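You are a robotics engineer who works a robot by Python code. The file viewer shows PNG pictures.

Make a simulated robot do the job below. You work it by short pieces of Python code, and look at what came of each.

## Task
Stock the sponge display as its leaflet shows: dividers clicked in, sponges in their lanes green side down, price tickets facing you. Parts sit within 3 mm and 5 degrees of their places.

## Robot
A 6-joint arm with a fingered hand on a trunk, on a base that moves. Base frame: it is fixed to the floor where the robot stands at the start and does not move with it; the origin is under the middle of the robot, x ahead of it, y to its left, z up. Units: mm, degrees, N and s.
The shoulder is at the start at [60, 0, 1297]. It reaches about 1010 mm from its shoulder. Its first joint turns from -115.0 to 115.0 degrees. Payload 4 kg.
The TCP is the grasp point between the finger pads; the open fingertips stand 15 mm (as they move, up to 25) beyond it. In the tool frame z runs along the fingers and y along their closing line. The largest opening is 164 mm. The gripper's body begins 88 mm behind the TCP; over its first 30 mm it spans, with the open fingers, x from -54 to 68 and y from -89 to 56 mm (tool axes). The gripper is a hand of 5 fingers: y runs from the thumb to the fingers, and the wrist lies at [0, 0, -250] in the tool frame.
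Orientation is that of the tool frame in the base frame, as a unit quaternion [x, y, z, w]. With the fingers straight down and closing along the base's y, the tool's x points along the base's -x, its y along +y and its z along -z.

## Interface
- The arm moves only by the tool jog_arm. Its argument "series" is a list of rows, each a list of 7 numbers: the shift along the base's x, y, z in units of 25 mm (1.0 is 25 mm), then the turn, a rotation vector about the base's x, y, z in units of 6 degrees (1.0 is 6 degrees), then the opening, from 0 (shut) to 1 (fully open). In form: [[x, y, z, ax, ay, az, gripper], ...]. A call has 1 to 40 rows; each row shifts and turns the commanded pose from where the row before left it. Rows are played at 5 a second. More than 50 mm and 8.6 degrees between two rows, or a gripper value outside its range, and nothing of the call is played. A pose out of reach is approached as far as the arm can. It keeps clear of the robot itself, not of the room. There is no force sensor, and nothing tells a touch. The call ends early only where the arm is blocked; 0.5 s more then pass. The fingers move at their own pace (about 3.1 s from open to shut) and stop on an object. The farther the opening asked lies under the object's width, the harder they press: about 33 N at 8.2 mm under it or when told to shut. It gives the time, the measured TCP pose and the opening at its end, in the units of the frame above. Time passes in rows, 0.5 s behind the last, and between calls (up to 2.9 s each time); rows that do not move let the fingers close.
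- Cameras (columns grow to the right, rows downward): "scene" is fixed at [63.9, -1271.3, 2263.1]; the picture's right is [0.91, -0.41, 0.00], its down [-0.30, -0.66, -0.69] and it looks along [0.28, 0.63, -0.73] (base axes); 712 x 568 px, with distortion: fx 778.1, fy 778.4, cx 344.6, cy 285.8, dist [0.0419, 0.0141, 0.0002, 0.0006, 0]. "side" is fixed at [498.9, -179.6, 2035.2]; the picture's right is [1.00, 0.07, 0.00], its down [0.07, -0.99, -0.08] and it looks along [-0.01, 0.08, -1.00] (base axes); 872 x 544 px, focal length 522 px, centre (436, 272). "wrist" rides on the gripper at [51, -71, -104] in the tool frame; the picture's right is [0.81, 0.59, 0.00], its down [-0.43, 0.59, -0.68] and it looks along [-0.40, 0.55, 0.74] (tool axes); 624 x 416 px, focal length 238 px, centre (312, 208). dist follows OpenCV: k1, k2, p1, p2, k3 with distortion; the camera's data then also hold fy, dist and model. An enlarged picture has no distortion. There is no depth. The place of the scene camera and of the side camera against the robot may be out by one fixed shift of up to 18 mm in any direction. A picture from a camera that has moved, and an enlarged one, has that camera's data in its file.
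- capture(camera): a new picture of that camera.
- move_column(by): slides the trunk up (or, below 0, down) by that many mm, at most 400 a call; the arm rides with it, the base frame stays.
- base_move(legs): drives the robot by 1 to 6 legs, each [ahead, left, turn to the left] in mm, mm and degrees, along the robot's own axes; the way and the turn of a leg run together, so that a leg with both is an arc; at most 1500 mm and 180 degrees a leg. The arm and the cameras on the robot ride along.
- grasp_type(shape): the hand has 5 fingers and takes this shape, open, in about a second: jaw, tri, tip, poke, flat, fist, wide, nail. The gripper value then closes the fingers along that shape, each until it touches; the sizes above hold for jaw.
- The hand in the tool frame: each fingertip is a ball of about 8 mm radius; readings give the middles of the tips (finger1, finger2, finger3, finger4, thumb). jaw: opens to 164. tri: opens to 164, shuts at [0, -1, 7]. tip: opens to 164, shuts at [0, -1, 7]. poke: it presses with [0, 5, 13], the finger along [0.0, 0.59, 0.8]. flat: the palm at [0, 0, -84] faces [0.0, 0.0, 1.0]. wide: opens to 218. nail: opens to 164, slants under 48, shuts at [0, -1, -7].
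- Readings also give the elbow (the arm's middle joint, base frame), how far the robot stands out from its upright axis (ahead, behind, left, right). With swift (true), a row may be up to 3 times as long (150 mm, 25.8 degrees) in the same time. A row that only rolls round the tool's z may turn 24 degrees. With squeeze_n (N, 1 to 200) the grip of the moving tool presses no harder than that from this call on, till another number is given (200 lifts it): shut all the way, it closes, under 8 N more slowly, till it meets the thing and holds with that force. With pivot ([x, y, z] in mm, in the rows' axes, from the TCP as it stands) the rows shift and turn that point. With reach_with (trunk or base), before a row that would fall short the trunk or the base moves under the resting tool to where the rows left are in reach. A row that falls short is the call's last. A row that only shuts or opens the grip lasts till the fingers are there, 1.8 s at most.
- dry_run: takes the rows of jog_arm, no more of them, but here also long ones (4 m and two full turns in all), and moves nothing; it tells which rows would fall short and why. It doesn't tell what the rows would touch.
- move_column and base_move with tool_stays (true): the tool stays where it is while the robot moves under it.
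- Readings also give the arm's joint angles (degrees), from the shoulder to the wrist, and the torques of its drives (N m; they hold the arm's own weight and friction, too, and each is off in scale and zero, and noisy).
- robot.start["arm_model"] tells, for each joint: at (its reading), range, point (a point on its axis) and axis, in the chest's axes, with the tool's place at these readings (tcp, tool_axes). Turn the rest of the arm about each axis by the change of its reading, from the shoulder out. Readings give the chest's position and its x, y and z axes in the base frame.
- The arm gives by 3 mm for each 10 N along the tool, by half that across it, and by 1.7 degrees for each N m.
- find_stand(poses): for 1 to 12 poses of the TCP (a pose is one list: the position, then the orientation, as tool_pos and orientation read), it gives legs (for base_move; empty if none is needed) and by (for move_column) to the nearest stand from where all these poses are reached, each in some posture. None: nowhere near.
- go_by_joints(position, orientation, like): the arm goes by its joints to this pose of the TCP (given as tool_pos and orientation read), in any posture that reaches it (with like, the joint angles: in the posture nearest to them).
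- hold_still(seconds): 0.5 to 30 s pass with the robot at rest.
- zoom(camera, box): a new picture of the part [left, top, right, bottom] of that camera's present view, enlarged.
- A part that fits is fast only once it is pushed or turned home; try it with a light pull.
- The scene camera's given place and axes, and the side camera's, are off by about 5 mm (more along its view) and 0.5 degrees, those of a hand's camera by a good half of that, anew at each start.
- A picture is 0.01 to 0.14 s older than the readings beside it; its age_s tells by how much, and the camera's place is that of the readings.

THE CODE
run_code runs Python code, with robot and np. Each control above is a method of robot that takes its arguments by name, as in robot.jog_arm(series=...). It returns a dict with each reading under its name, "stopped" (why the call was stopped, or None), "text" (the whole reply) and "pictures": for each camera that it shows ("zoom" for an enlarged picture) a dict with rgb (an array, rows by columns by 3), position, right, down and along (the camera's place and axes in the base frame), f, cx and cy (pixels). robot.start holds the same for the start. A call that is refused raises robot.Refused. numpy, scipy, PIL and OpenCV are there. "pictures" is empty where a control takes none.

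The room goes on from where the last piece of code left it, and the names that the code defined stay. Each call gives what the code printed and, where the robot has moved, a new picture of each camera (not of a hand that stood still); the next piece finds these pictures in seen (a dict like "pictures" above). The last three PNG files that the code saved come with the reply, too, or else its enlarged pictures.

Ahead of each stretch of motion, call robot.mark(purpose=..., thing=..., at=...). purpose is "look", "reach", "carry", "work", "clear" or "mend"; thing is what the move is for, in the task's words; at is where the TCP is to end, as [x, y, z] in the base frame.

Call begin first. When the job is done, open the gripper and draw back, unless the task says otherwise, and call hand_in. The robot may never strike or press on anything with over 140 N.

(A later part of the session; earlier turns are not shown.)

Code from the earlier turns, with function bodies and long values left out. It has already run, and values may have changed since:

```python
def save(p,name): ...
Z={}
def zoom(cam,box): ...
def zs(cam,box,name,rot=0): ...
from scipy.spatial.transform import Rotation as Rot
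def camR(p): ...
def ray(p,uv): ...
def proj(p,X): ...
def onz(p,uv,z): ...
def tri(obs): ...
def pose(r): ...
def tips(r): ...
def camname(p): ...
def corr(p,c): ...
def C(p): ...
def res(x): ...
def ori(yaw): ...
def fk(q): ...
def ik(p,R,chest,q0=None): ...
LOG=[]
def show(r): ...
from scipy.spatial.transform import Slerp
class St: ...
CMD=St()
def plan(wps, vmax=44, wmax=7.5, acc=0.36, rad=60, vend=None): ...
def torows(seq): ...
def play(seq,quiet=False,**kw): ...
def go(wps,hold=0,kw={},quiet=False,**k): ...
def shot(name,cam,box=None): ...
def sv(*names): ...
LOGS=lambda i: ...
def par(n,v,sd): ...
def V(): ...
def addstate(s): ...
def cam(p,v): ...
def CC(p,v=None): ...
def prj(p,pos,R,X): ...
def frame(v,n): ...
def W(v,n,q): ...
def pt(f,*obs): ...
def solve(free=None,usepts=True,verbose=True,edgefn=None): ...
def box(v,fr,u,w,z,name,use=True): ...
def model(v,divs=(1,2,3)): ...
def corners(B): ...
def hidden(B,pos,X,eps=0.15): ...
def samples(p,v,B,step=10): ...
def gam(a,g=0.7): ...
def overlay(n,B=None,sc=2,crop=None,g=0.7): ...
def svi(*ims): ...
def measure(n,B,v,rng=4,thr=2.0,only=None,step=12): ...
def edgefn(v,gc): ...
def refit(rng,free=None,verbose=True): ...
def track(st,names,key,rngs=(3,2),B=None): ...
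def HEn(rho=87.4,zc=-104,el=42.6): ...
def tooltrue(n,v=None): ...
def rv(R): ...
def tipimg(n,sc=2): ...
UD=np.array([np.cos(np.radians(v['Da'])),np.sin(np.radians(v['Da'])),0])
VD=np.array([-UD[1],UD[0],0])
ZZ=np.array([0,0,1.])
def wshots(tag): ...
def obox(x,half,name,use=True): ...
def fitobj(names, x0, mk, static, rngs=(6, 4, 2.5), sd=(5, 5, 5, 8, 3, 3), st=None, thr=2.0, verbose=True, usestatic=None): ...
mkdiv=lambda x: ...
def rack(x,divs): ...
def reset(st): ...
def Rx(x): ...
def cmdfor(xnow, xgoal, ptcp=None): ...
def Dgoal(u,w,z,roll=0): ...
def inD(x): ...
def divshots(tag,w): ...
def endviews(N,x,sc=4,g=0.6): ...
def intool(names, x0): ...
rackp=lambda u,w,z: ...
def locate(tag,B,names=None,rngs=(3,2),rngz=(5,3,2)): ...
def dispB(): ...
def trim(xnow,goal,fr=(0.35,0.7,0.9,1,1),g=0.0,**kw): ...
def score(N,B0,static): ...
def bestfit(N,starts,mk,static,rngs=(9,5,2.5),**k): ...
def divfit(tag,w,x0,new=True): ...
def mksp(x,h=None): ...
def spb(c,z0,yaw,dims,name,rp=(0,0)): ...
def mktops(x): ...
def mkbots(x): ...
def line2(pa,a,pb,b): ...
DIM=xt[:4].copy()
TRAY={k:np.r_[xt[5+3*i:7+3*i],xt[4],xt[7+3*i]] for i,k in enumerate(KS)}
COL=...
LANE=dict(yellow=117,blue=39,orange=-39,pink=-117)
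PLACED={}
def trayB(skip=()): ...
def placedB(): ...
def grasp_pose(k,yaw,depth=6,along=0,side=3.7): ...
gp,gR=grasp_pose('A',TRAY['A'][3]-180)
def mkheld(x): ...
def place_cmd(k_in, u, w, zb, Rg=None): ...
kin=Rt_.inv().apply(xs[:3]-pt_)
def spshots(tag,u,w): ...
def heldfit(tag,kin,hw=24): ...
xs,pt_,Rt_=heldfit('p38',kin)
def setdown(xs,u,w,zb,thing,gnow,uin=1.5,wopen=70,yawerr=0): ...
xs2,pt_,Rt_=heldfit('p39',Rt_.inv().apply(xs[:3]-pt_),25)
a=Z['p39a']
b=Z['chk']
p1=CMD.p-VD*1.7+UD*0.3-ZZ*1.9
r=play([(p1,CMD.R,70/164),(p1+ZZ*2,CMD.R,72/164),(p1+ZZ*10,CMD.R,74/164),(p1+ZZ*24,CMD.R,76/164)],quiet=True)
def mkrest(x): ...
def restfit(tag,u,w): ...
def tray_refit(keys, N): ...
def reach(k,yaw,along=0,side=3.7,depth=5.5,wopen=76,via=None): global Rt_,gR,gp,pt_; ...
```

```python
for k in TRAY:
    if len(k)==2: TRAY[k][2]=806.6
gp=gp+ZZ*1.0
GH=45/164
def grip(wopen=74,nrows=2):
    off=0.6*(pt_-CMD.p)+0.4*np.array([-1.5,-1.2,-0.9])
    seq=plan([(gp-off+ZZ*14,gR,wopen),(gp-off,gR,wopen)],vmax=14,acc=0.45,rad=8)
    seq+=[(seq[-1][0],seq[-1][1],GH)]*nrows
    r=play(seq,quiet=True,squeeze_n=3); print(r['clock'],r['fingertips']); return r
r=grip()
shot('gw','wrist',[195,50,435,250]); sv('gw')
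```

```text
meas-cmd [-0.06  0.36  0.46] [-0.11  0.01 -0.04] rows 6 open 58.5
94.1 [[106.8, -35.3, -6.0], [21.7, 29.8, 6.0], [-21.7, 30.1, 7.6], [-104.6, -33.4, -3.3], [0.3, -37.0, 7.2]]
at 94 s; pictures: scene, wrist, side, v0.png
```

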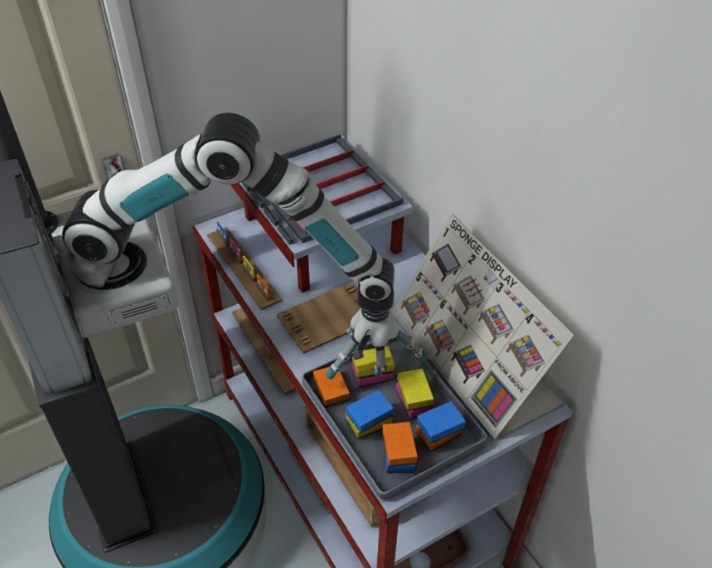

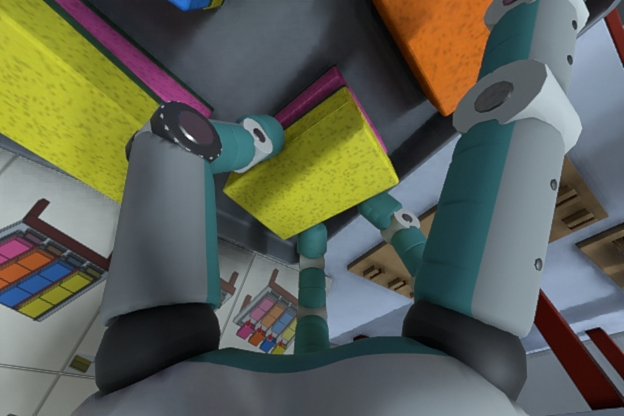

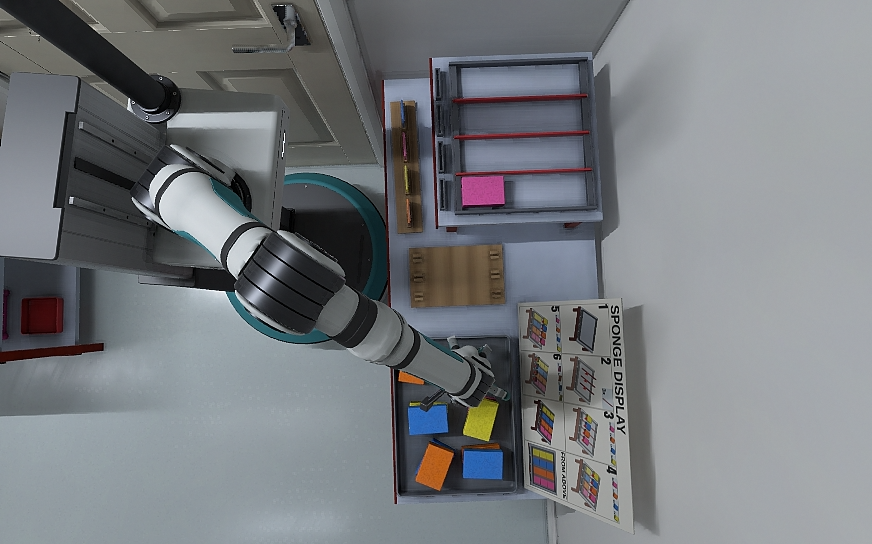

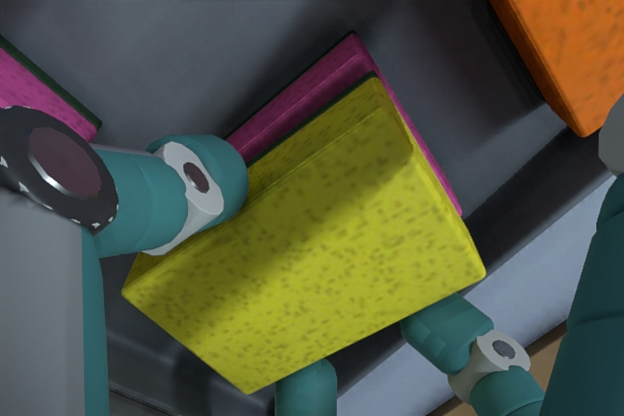

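```python
ROWU=[-86.3,-0.8,85.6]
OFFD=np.array([-1.2,0.2,-1.2])
def carry(k,row,kin0=(0,-4,27.2),zh=None,uin=3.0):
    global xs,pt_,Rt_,kin
    u=ROWU[row];w=LANE[COL[k]]; zh=zh or (27 if row==0 else 36)
    pc,Rc=place_cmd(np.array(kin0),u+(uin if row<2 else 0),w,zh); pc=pc-OFFD
    robot.mark(purpose='carry',thing=COL[k]+' sponge',at=[float(x) for x in pc-ZZ*(zh-5)])
    p0=CMD.p.copy(); y0=rv(CMD.R)[2]; y1=V()['Da']; del TRAY[k]; zt=1052 if row==0 else 1056
    f=(-110-p0[1])/(pc[1]-p0[1]); mid=p0+(pc-p0)*f; mid[2]=zt; mid[0]=min(mid[0],640)
    wps=[(np.r_[p0[:2],max(p0[2]+60,935)],None,GH*164),(mid,ori(y0+(y1-y0)*0.65),None),(np.r_[pc[:2]+(mid-pc)[:2]*0.04,zt],Rc,None),(pc,Rc,None)]
    r=go(wps,rad=[45,80,30],vmax=44,wmax=8,acc=0.36,vend=0.2,quiet=True); print(r['joint angles'])
    tag=f'p{len(LOG)}'; spshots(tag,u,w); xs,pt_,Rt_=heldfit(tag,np.array(kin0),26.5); kin=Rt_.inv().apply(xs[:3]-pt_)
carry('B',0)
```

```text
meas-cmd [-0.43  1.53 -0.64] [-0.11 -0.01  0.17] rows 20 open 52.7
[-34.4, 33.2, 0.0, 94.2, -0.1, 52.5, -62.0]
cam corr [-0.08  0.64 -1.15  0.1   0.07 -0.02] n 680 med 0.69 true-cmd [-0.83  1.55 -1.3 ] [-0.13  0.06 -0.  ]
scores [232, 217, 213, 196, 191]
fit [551.37 299.61 985.65   0.21   0.94   6.61  23.8 ] sd [0.04 0.09 0.13 0.17 0.13 0.08 0.06] cam [] {'p49a': 109, 'p49c': 81, 'p49_scene': 85, 'p49_side': 88} med 0.42
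in D [-84.68 117.29  24.85   0.36   0.9    0.06] hw 23.9 in tool [ 2.01 -4.91 29.6 ] tips [[102.6, -33.3, -1.9], [20.2, 28.4, 6.4], [-20.0, 27.1, 7.8], [-101.7, -32.2, -2.3], [-0.1, -35.3, 6.0]]
at 99 s; pictures: scene, wrist, side, v0.png
```

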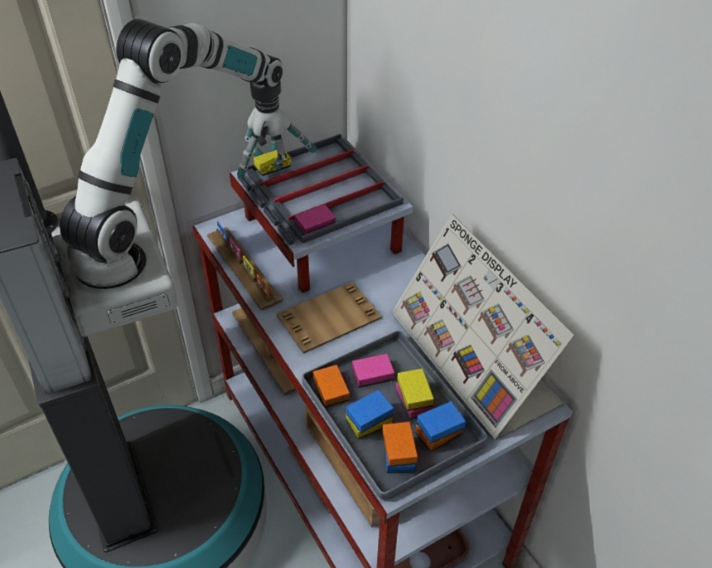

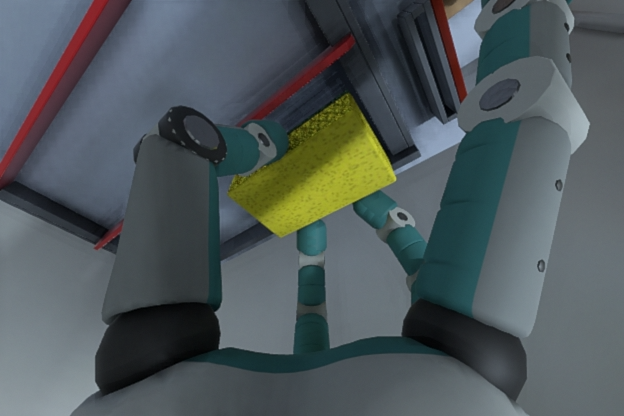

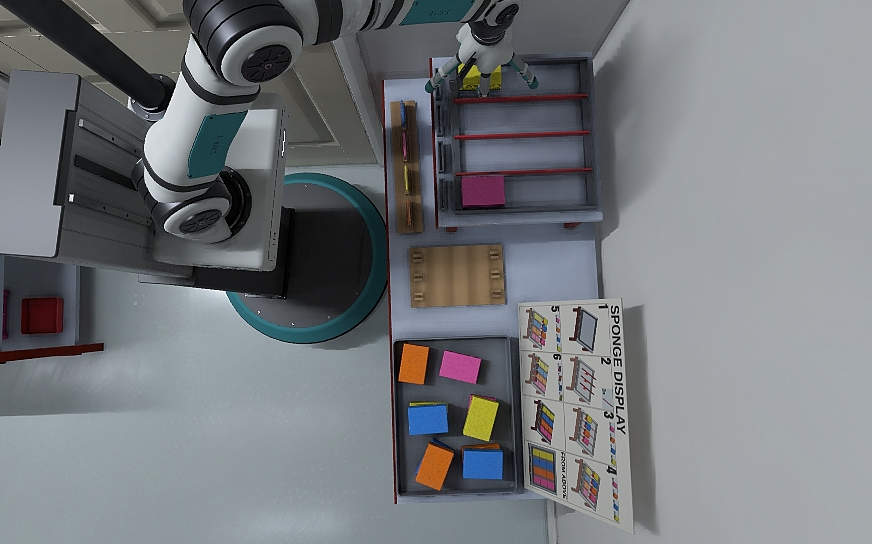

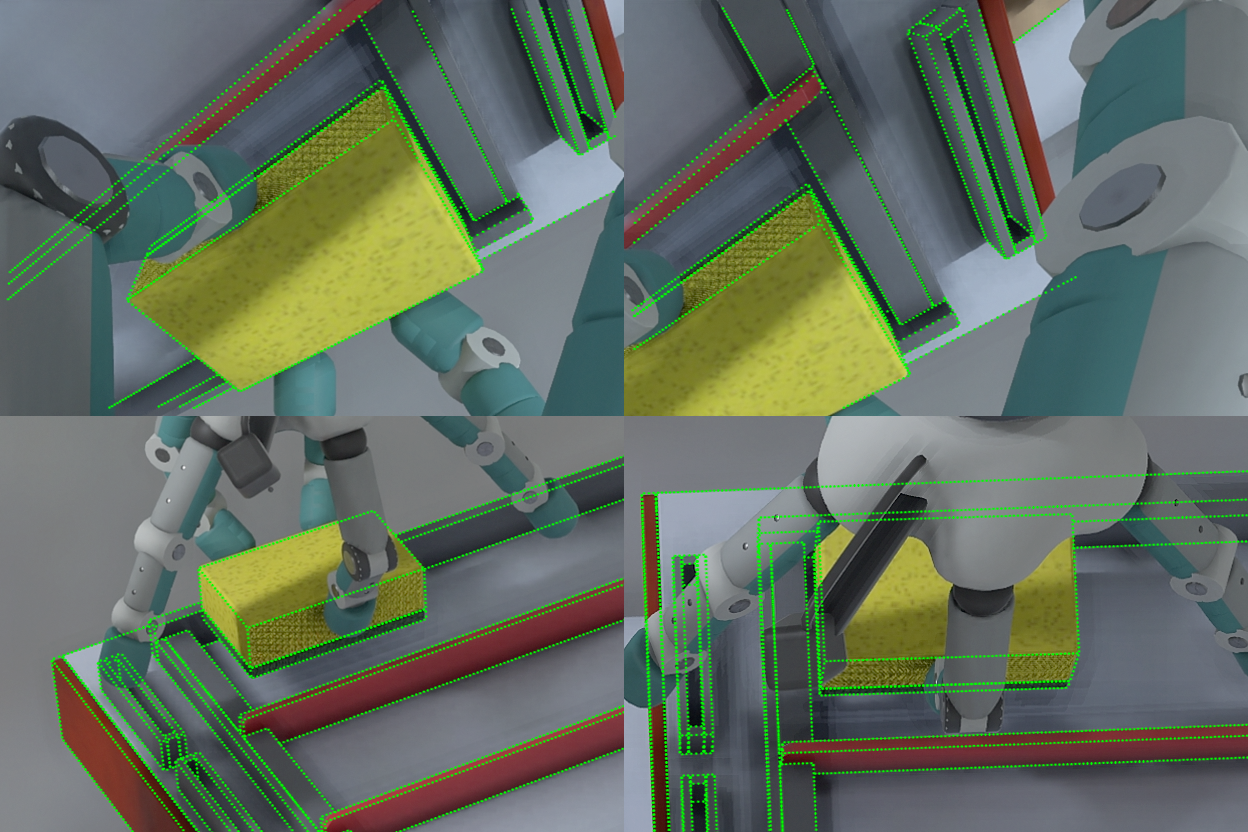

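```python
def lower(k,row,uin=1.5,**kw):
    global xs,pt_,Rt_,kin,ZB
    u=ROWU[row];w=LANE[COL[k]]; ZB=28.3-(kin[2]-6.7)
    goal=Dgoal(u,w+0.2,ZB); goal[3]=xs[3]*0.3; goal[4]=xs[4]*0.3
    pc,Rc=cmdfor(xs[:6],goal); pc=pc+0.5*((pt_-CMD.p)-OFFD); sl=Slerp([0,1],Rot.concatenate([CMD.R,Rc])); p0=CMD.p.copy(); h=p0[2]-pc[2]
    seq=[(np.r_[(p0+(pc+UD*uin-p0)*0.8)[:2],p0[2]-0.15*h],sl(0.8),GH),(pc+UD*uin+ZZ*0.58*h,Rc,GH),(pc+UD*uin+ZZ*0.3*h,Rc,GH),(pc+UD*uin*0.6+ZZ*0.1*h,Rc,GH),(pc+UD*uin*0.15+ZZ*0.02*h,Rc,GH),(pc,Rc,GH)]
    r=play(seq,quiet=True,**kw)
    tag=f'p{len(LOG)}'; spshots(tag,u,w); xs,pt_,Rt_=heldfit(tag,kin,xs[6]); kin=Rt_.inv().apply(xs[:3]-pt_); print('want',u,w,ZB)
lower('B',0,squeeze_n=1.5)
```

```text
meas-cmd [-1.78 -1.09 -0.1 ] [-0.25  0.17  0.11] rows 6 open 52.3
cam corr [ 0.79 -1.05 -0.41  0.08  0.07  0.14] n 650 med 0.63 true-cmd [-2.01 -0.15 -1.22] [-0.11  0.28  0.11]
scores [221, 168, 167, 164, 162]
fit [549.38 298.66 967.01   1.12  -0.7    6.63  23.56] sd [0.03 0.09 0.13 0.13 0.12 0.07 0.05] cam [] {'p50a': 103, 'p50c': 86, 'p50_scene': 57, 'p50_side': 82} med 0.31
in D [-86.82 116.79   5.71   0.9   -0.3    0.46] hw 23.8 in tool [ 1.38 -4.42 29.46] tips [[108.0, -35.7, -6.8], [20.2, 28.4, 6.4], [-19.5, 28.5, 5.6], [-108.2, -34.8, -6.1], [-0.1, -34.0, 6.6]]
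want -86.3 117 5.403715248719763
at 101 s; pictures: scene, wrist, side, v0.png
```

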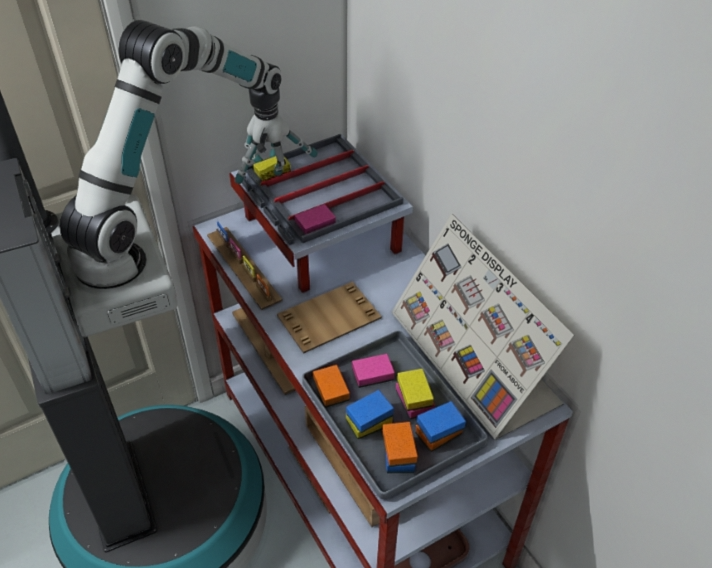

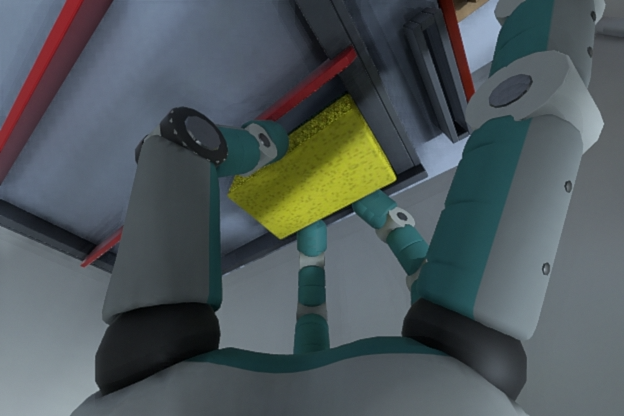

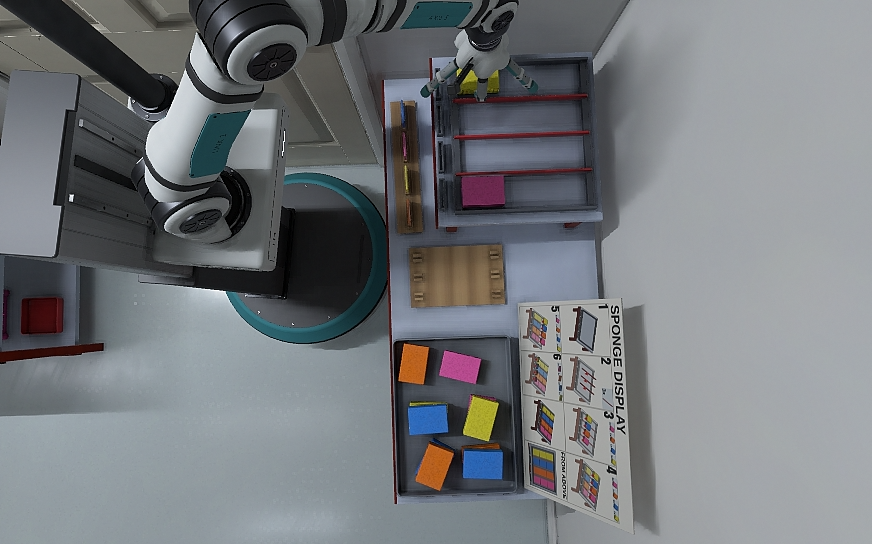

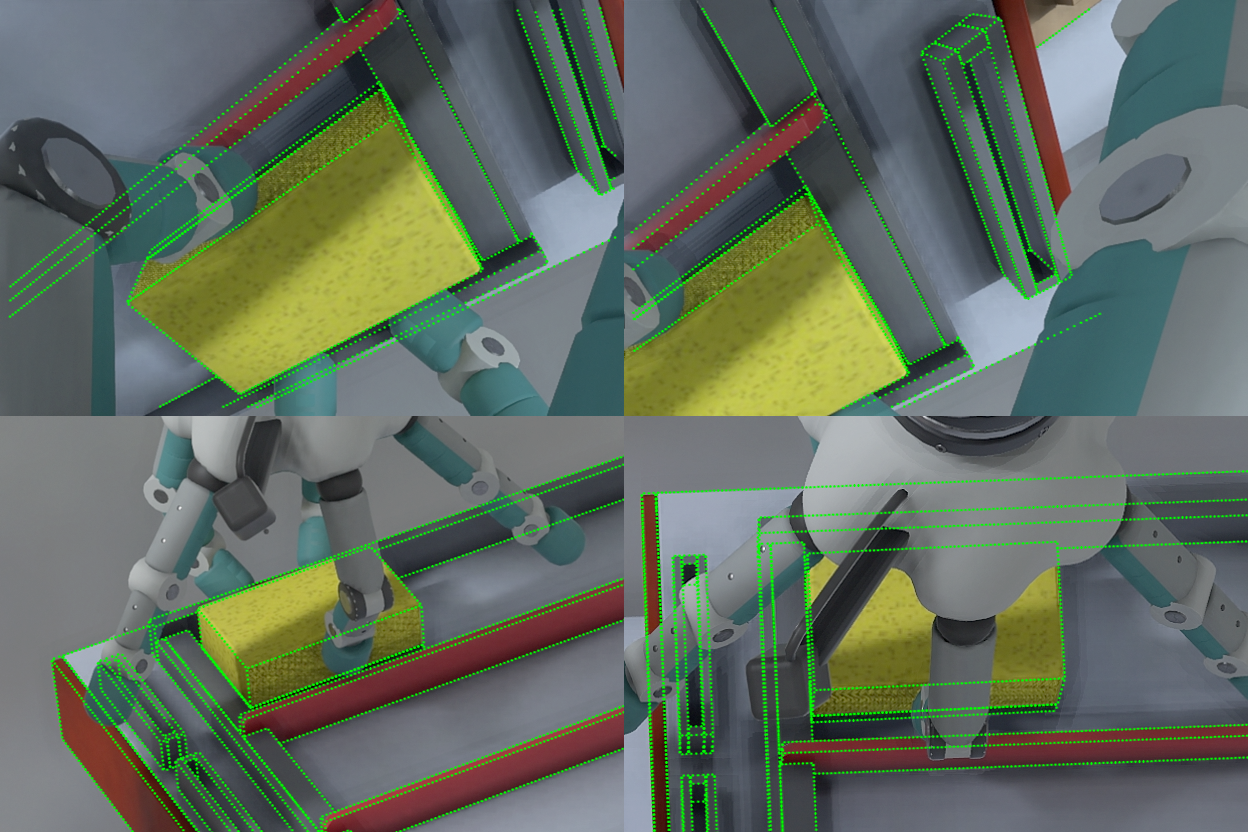

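```python
def release(k,row,fix=True):
    e=inD(xs[:6]); d=np.array([ROWU[row]-e[0],LANE[COL[k]]+0.2-e[1],ZB-e[2]]); p1=CMD.p.copy()
    if fix and (abs(d[0])>0.9 or abs(d[1])>1.0 or d[2]<-1.5):
        p1=p1+0.8*(UD*d[0]+VD*d[1])+ZZ*min(d[2],0)*0.8; print('trim',d); play([(p1,CMD.R,GH)]*2,quiet=True)
    robot.mark(purpose='clear',thing=COL[k]+' sponge',at=[float(x) for x in p1+ZZ*24])
    r=play([(p1,CMD.R,70/164),(p1+ZZ*2,CMD.R,71/164),(p1+ZZ*10,CMD.R,73/164),(p1+ZZ*24,CMD.R,76/164)],quiet=True)
    PLACED[k]=Dgoal(ROWU[row],LANE[COL[k]],1.3)
def checkplaced(keys=None,show=True):
    tag=f'c{len(LOG)}'; N=[]
    for cn,bx in (('side',[435,55,580,145]),('side',[435,130,580,220]),('side',[490,55,635,145]),('side',[490,130,635,220]),('scene',[240,130,370,234]),('scene',[275,150,405,254])):
        n=f'{tag}_{len(N)}'; shot(n,cn,bx); N.append(n)
    for k in keys or list(PLACED):
        S=dispB()+[b for b in placedB() if b['name'] not in ('P'+k,'P'+k+'g')]
        x=fitobj(N,PLACED[k],mkrest,S,rngs=(9,6,3,2),sd=(4,4,1,1,1,3),verbose=False); PLACED[k]=x; print(k,COL[k],'in D',inD(x))
    return N
def reach(k,yaw,along=0,side=3.7,depth=4.5,wopen=76,pitch=0):
    global gp,gR,pt_,Rt_,PITCH
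    PITCH=pitch; RP=Rot.from_euler('y',pitch,degrees=True)
    def gpose(yaw):
        p,R=grasp_pose(k,yaw,depth=depth,along=along,side=side); return p,R*RP
    gp,gR=gpose(yaw)
    robot.mark(purpose='reach',thing=COL[k]+' sponge',at=[float(x) for x in gp])
    p0=CMD.p.copy(); y0=rv(CMD.R)[2]
    zt=1042; hov=gp+[1.5,2,34 if len(k)==1 else 40]
    f=(p0[1]+110)/(p0[1]-hov[1]); mid=p0+(hov-p0)*f; mid[2]=zt; mid[0]=min(mid[0],620)
    w1=np.r_[p0[:2]+(mid-p0)[:2]*0.12,zt]
    wps=[(w1,None,wopen),(mid,ori(y0+(yaw-y0)*min(f*1.1,0.75)),wopen),(np.r_[hov[:2]+(mid-hov)[:2]*0.06,hov[2]+55],gR,wopen),(hov,gR,wopen)]
    r=go(wps,rad=[25,90,45],vmax=44,wmax=8,acc=0.38,vend=0.25,quiet=True)
    tag=f'g{len(LOG)}'; addstate(len(LOG)-1)
    shot(tag,'wrist'); shot(tag+'a','wrist',[195,50,435,250]); shot(tag+'b','wrist',[200,170,440,340]); shot(tag+'c','wrist',[250,0,490,160])
    pt_,Rt_=locate(tag,trayB(),rngs=(5,3,2)); print(r['fingertips'],r['joint angles'])
    x=TRAY[k]; y=fitobj([tag+'a',tag+'c'],x,lambda y:spb(y[:2],y[2],y[3],DIM,k),trayB((k,)),rngs=(8,4,2),sd=(3,3,1,3),verbose=False); print('sponge vs model',y-x)
    TRAY[k]=y; gp,gR=gpose(yaw+y[3]-x[3])
    svi(np.hstack([overlay(tag+s,trayB(),sc=1) for s in 'ab'])); return tag
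def traycheck(keys):
    t=f't{len(LOG)}'; N=[t+s for s in 'abcd']
    shot(N[0],'side',[385,335,530,425]); shot(N[1],'side',[385,410,530,500]); shot(N[2],'scene',[305,335,440,443]); shot(N[3],'scene',[335,380,470,488]); tray_refit(keys,N)
traycheck(['B2','C','D'])
print('pitch check: far idle tip z',(ori(8)*Rot.from_euler('y',-2.5,degrees=True)).apply([-108,-35,-6]))
```

```text
B2 [ 562.12 -303.42  806.63   -9.13] moved [-0.17 -0.28  0.03  0.97]
C [ 498.41 -420.12  836.7     8.42] moved [-0.01 -0.02  0.03  0.  ]
D [ 613.84 -408.82  836.72   78.56] moved [-0.01 -0.01  0.05 -0.  ]
pitch check: far idle tip z [111.46 -19.68  10.71]
at 101 s; pictures: 349_zoom.png, 350_zoom.png, 351_zoom.png
```

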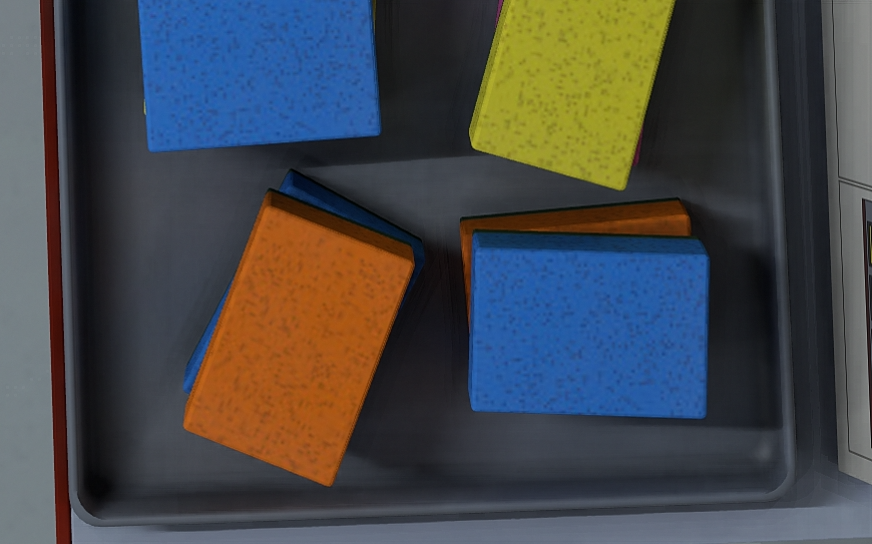

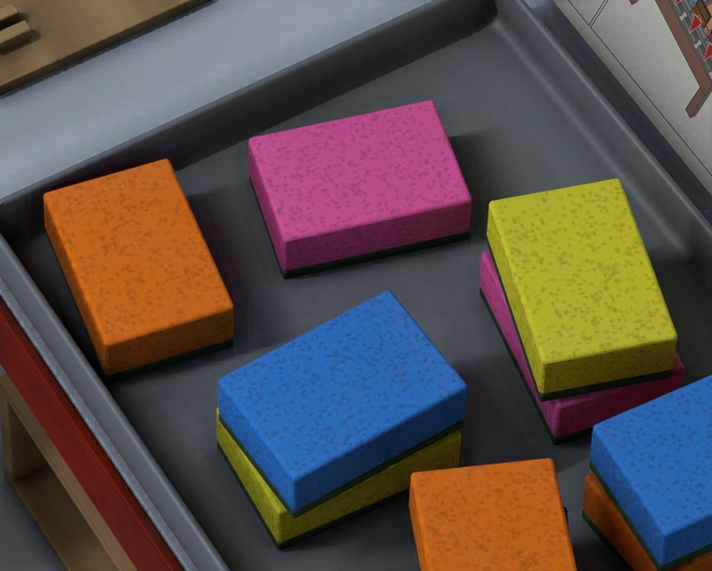

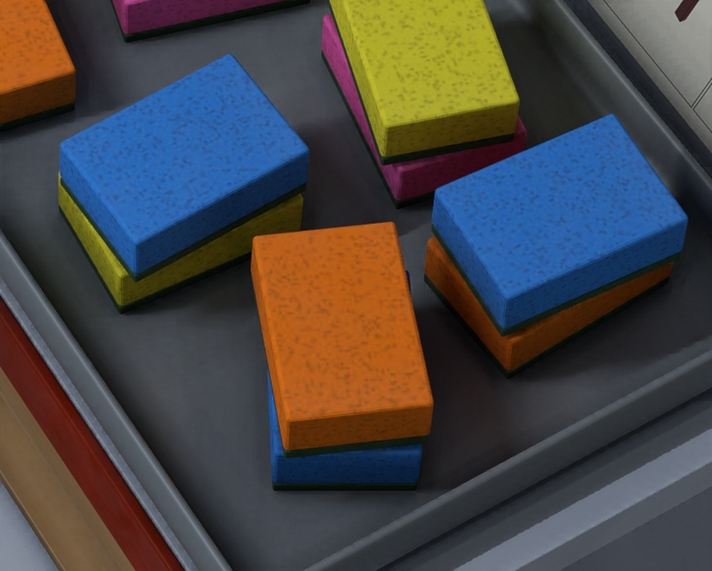

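```python
release('B',0)
reach('C',TRAY['C'][3],along=-10,side=4.3,wopen=74,pitch=-2.5)
N=checkplaced()
```

```text
meas-cmd [-2.28 -2.19 -1.  ] [-0.25  0.17  0.11] rows 4 open 74.9
  meas-cmd [-1.89 -0.17 -0.6 ] [ 0.04  0.09 -0.16] rows 20 open 73.2
cam corr [ 0.92 -2.75 -2.11 -0.03  0.07  0.05] n 891 med 0.34 true-cmd [-1.38 -0.71  0.43] [-0.01  0.21 -0.21]
[[113.2, -37.2, -10.8], [26.7, 35.5, 5.8], [-27.1, 36.6, 7.2], [-113.4, -35.5, -11.0], [-0.1, -45.2, 7.5]] [45.2, 43.3, 0.0, 96.7, 3.2, 38.6, -145.8]
sponge vs model [-0.15 -0.09  0.32 -0.02]
A pink in D [ -86.59 -116.72    1.41    0.52    0.02   -0.23]
B yellow in D [-86.44 116.78   1.56   0.64   0.14   0.37]
at 108 s; pictures: scene, wrist, side, v0.png
```

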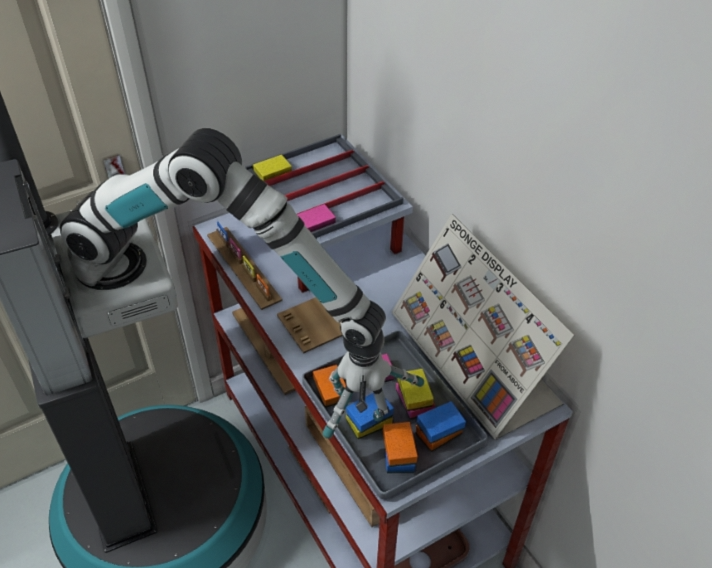

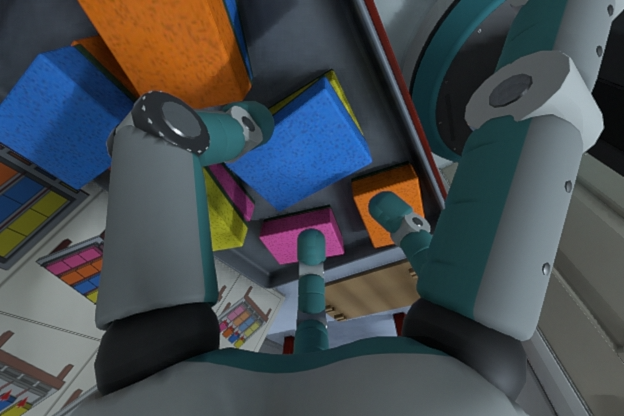

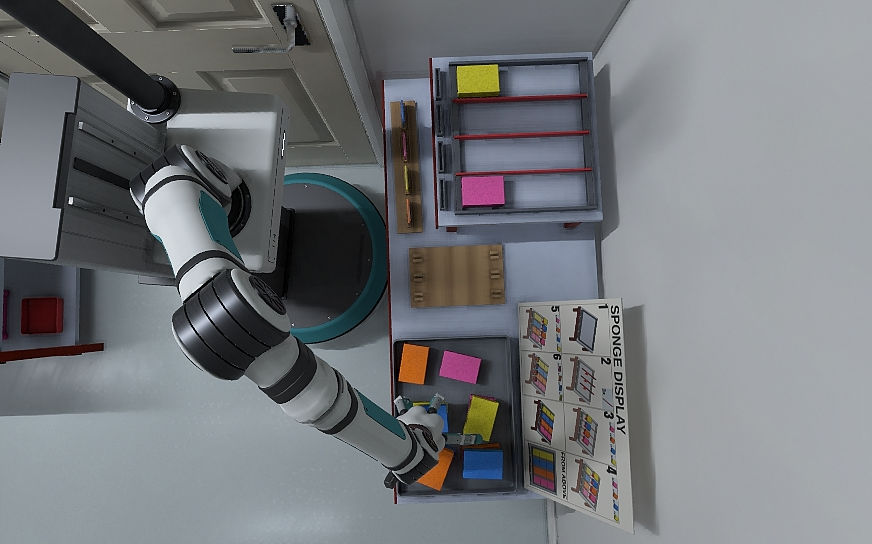

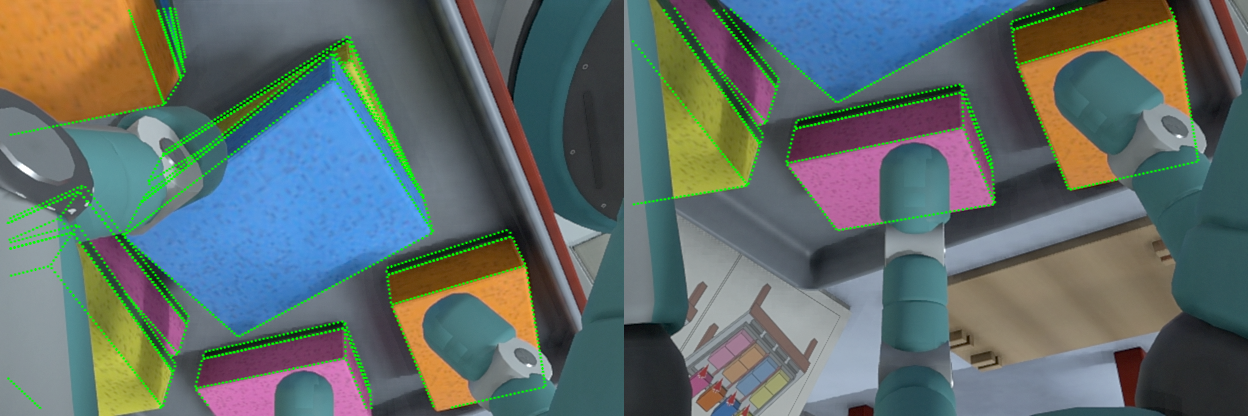

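```python
def grip(wopen=74,nrows=2,sq=2):
    off=0.6*(pt_-CMD.p)+0.4*np.array([-1.3,-1.0,-0.6])
    seq=plan([(gp-off+ZZ*14,gR,wopen),(gp-off,gR,wopen)],vmax=14,acc=0.45,rad=8)
    seq+=[(seq[-1][0],seq[-1][1],GH)]*nrows
    r=play(seq,quiet=True,squeeze_n=sq); print(r['clock'],r['fingertips']); return r
def carry(k,row,zh=None,uin=3.0,sq=1.5):
    global xs,pt_,Rt_,kin
    kin0=gR.inv().apply(TRAY[k][:3]-gp); kin0[1]=-4.4; kin0[2]+=0.8
    u=ROWU[row];w=LANE[COL[k]]; zh=zh or (27 if row==0 else 37)
    pc,Rc=place_cmd(kin0,u+(uin if row<2 else 0),w,zh,ori(V()['Da'])*Rot.from_euler('y',PITCH,degrees=True)); pc=pc-OFFD
    robot.mark(purpose='carry',thing=COL[k]+' sponge',at=[float(x) for x in pc-ZZ*(zh-5)])
    p0=CMD.p.copy(); y0=rv(CMD.R)[2]; y1=V()['Da']; del TRAY[k]; zt=1054
    f=(-110-p0[1])/(pc[1]-p0[1]); mid=p0+(pc-p0)*f; mid[2]=zt; mid[0]=min(mid[0],620)
    wps=[(np.r_[p0[:2],max(p0[2]+60,935)],None,GH*164),(mid,ori(y0+(y1-y0)*0.65),None),(np.r_[pc[:2]+(mid-pc)[:2]*0.04,zt],Rc,None),(pc,Rc,None)]
    r=go(wps,rad=[45,80,30],vmax=44,wmax=8,acc=0.36,vend=0.2,quiet=True,kw=dict(squeeze_n=sq)); print(r['joint angles'])
    tag=f'p{len(LOG)}'; spshots(tag,u,w); xs,pt_,Rt_=heldfit(tag,kin0,25); kin=Rt_.inv().apply(xs[:3]-pt_)
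r=grip(73)
if r['opening']<62: carry('C',0)
```

```text
meas-cmd [-0.69 -0.91  0.8 ] [ 0.04  0.09 -0.15] rows 6 open 60.4
110.4 [[110.6, -36.6, -7.8], [22.9, 31.6, 5.9], [-23.4, 32.0, 6.7], [-109.1, -35.7, -6.8], [-0.5, -37.4, 6.6]]
  meas-cmd [-0.86 -0.63  0.96] [-0.02 -0.14  0.06] rows 20 open 59.6
[-27.7, 25.4, 0.0, 105.8, -1.3, 46.2, -67.8]
cam corr [ 0.02 -1.36 -0.29  0.03  0.08  0.12] n 1268 med 0.69 true-cmd [-1.8  -1.32  1.05] [-0.14 -0.04  0.02]
scores [207, 206, 203, 203, 185]
fit [560.32 220.38 992.22   0.61  -0.8    6.2   26.2 ] sd [0.05 0.11 0.12 0.13 0.17 0.1  0.08] cam [] {'p54a': 115, 'p54c': 80, 'p54_scene': 90, 'p54_side': 41} med 0.33
in D [-84.7   37.35  31.44   0.52  -0.8   -0.31] hw 26.3 in tool [-8.13 -4.53 29.09] tips [[104.9, -33.8, -3.8], [22.2, 30.8, 6.0], [-21.5, 31.2, 6.4], [-107.6, -34.3, -6.1], [-0.5, -37.4, 6.6]]
at 115 s; pictures: scene, wrist, side, v0.png
```

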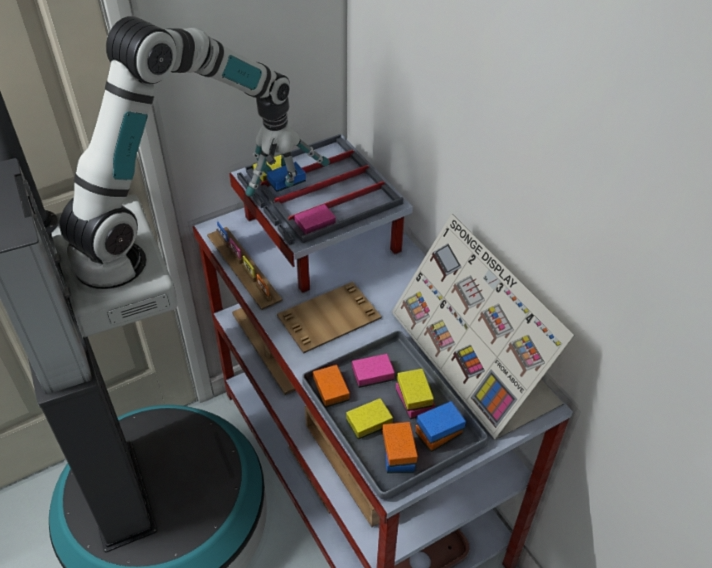

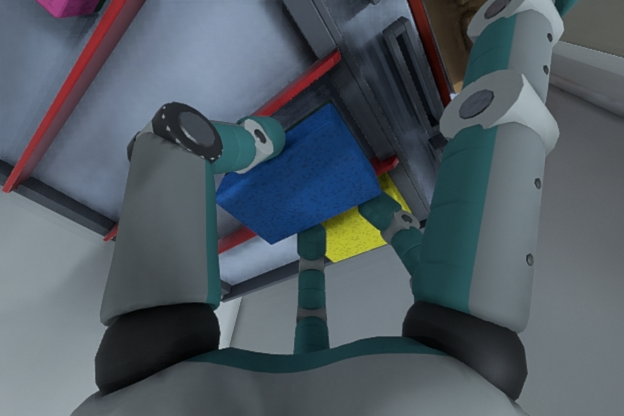

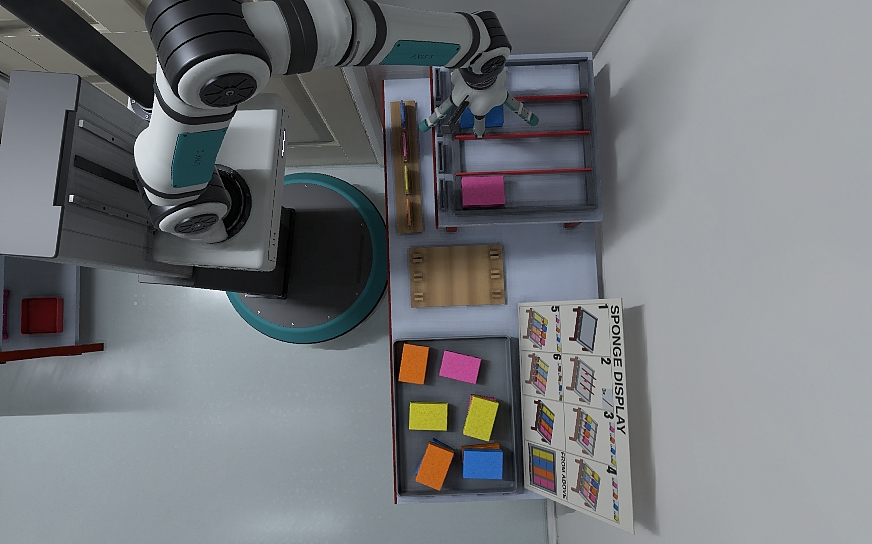

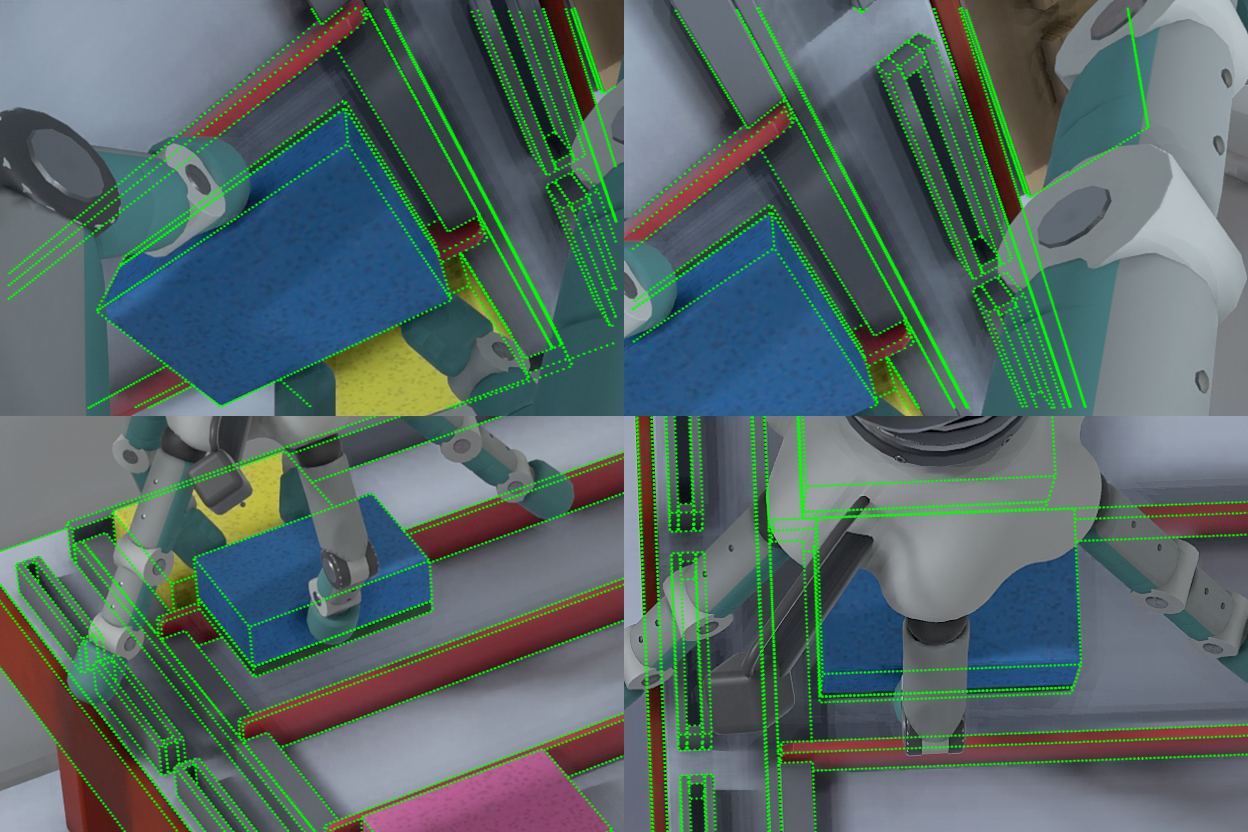

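```python
def lower(k,row,uin=1.5,**kw):
    global xs,pt_,Rt_,kin,ZB
    u=ROWU[row];w=LANE[COL[k]]
    low=min((pt_+Rt_.apply(LOG[-1]['fingertips'][i]))[2] for i in (1,2,4))-xs[2]   # lowest gripping tip over the sponge's base
    ZB=27.8-low
    goal=Dgoal(u,w+0.2,ZB); goal[3]=xs[3]*0.3; goal[4]=xs[4]*0.3
    pc,Rc=cmdfor(xs[:6],goal); pc=pc+0.5*((pt_-CMD.p)-OFFD); sl=Slerp([0,1],Rot.concatenate([CMD.R,Rc])); p0=CMD.p.copy(); h=p0[2]-pc[2]
    seq=[(np.r_[(p0+(pc+UD*uin-p0)*0.8)[:2],p0[2]-0.1*h],sl(0.8),GH),(pc+UD*uin+ZZ*0.62*h,Rc,GH),(pc+UD*uin+ZZ*0.32*h,Rc,GH),(pc+UD*uin*0.6+ZZ*0.1*h,Rc,GH),(pc+UD*uin*0.15+ZZ*0.02*h,Rc,GH),(pc,Rc,GH)]
    r=play(seq,quiet=True,**kw)
    tag=f'p{len(LOG)}'; spshots(tag,u,w); xs,pt_,Rt_=heldfit(tag,kin,xs[6]); kin=Rt_.inv().apply(xs[:3]-pt_); print('want',u,w,ZB)
lower('C',0)
```

```text
meas-cmd [ 0.21 -0.29  0.13] [ 0.02  0.01 -0.25] rows 6 open 59.1
cam corr [ 1.24 -0.95  1.31 -0.01  0.33  0.11] n 1019 med 0.56 true-cmd [-0.52 -0.84  1.39] [ 0.05  0.49 -0.18]
scores [236, 233, 232, 232, 227]
fit [559.77 223.8  964.73  -0.16  -0.49   5.76  27.35] sd [0.04 0.09 0.13 0.12 0.11 0.06 0.06] cam [] {'p55a': 105, 'p55c': 82, 'p55_scene': 61, 'p55_side': 72} med 0.19
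in D [-84.82  40.85   4.    -0.16  -0.43  -0.58] hw 27.4 in tool [-8.85 -2.5  32.73] tips [[104.9, -33.8, -3.8], [22.2, 30.8, 6.0], [-21.5, 31.2, 6.4], [-107.6, -34.3, -6.1], [-0.5, -37.4, 6.6]]
want -86.3 39 6.156641628823355
at 117 s; pictures: scene, wrist, side, v0.png
```

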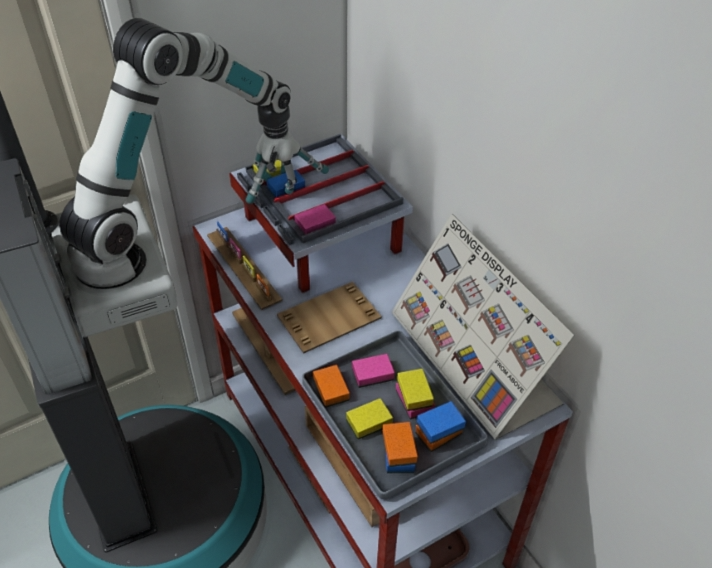

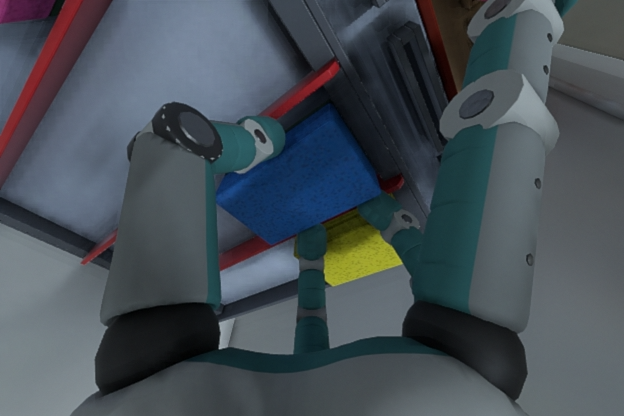

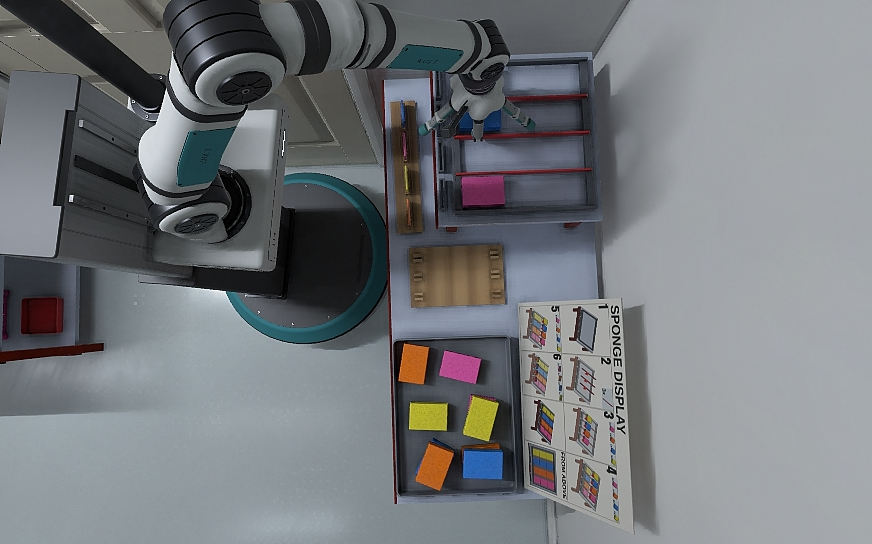

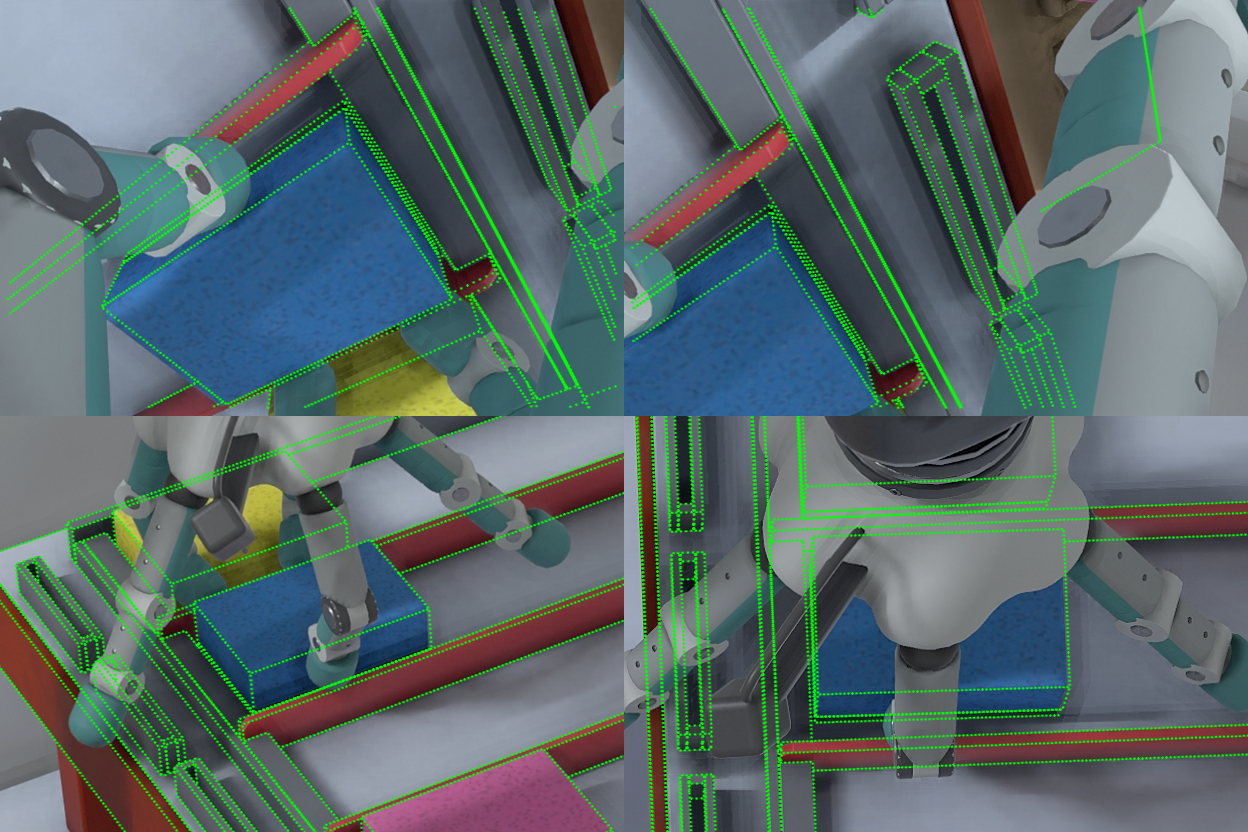

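```python
def heldfit2(tag,kin,Rin,hw):
    st=Z[tag]['st']; S=dispB()+placedB(); reset(st)
    def prop(p,R):
        e=(R*Rin).as_euler('ZYX',degrees=True); return np.r_[p+R.apply(kin),e[2],e[1],e[0],hw]
    x0=prop(*pose(LOG[st]))
    pt_,Rt_=locate(tag,S+[dict(b,use=False) for b in mkheld(x0)],rngs=(4,2.5),rngz=(5,3))
    x0=prop(pt_,Rt_); N=[tag+'a',tag+'c',tag+'_scene',tag+'_side']
    x=fitobj(N+[tag+'b'],x0,mkheld,S,rngs=(4,3,2),sd=(.5,.5,.5,1,1,1,.5),st=st,verbose=False)
    pt_,Rt_=tooltrue(tag); print('carried over',inD(x0[:6]),'\nin D',inD(x),'hw',x[6].round(1),'in tool',Rt_.inv().apply(x[:3]-pt_),'score',round(score(N,mkheld(x),S)),'tips',LOG[st]['fingertips'])
    B=mkheld(x)+S
    svi(np.vstack([np.hstack([overlay(tag+k,B,sc=1) for k in 'ac']),np.hstack([overlay(tag+'_scene',B,sc=1)[80:496,44:668],overlay(tag+'_side',B,sc=1)[64:480,124:748]])]))
    return x,pt_,Rt_
Rin=tooltrue('p54')[1].inv()*Rx(np.r_[0,0,0,0.52,-0.8,V()['Da']-0.31])
xs,pt_,Rt_=heldfit2('p55',np.array([-8.13,-4.53,29.09]),Rin,26.3)
```

```text
cam corr [ 1.23 -0.95  1.31 -0.01  0.33  0.11] n 1020 med 0.56 true-cmd [-0.52 -0.84  1.39] [ 0.05  0.49 -0.18]
carried over [-85.63  38.9    7.47   0.38   0.27  -0.22] 
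in D [-85.19  39.34   6.37   0.18  -0.7   -0.65] hw 26.6 in tool [-8.54 -4.01 30.19] score 254 tips [[104.9, -33.8, -3.8], [22.2, 30.8, 6.0], [-21.5, 31.2, 6.4], [-107.6, -34.3, -6.1], [-0.5, -37.4, 6.6]]
at 117 s; pictures: v0.png
```

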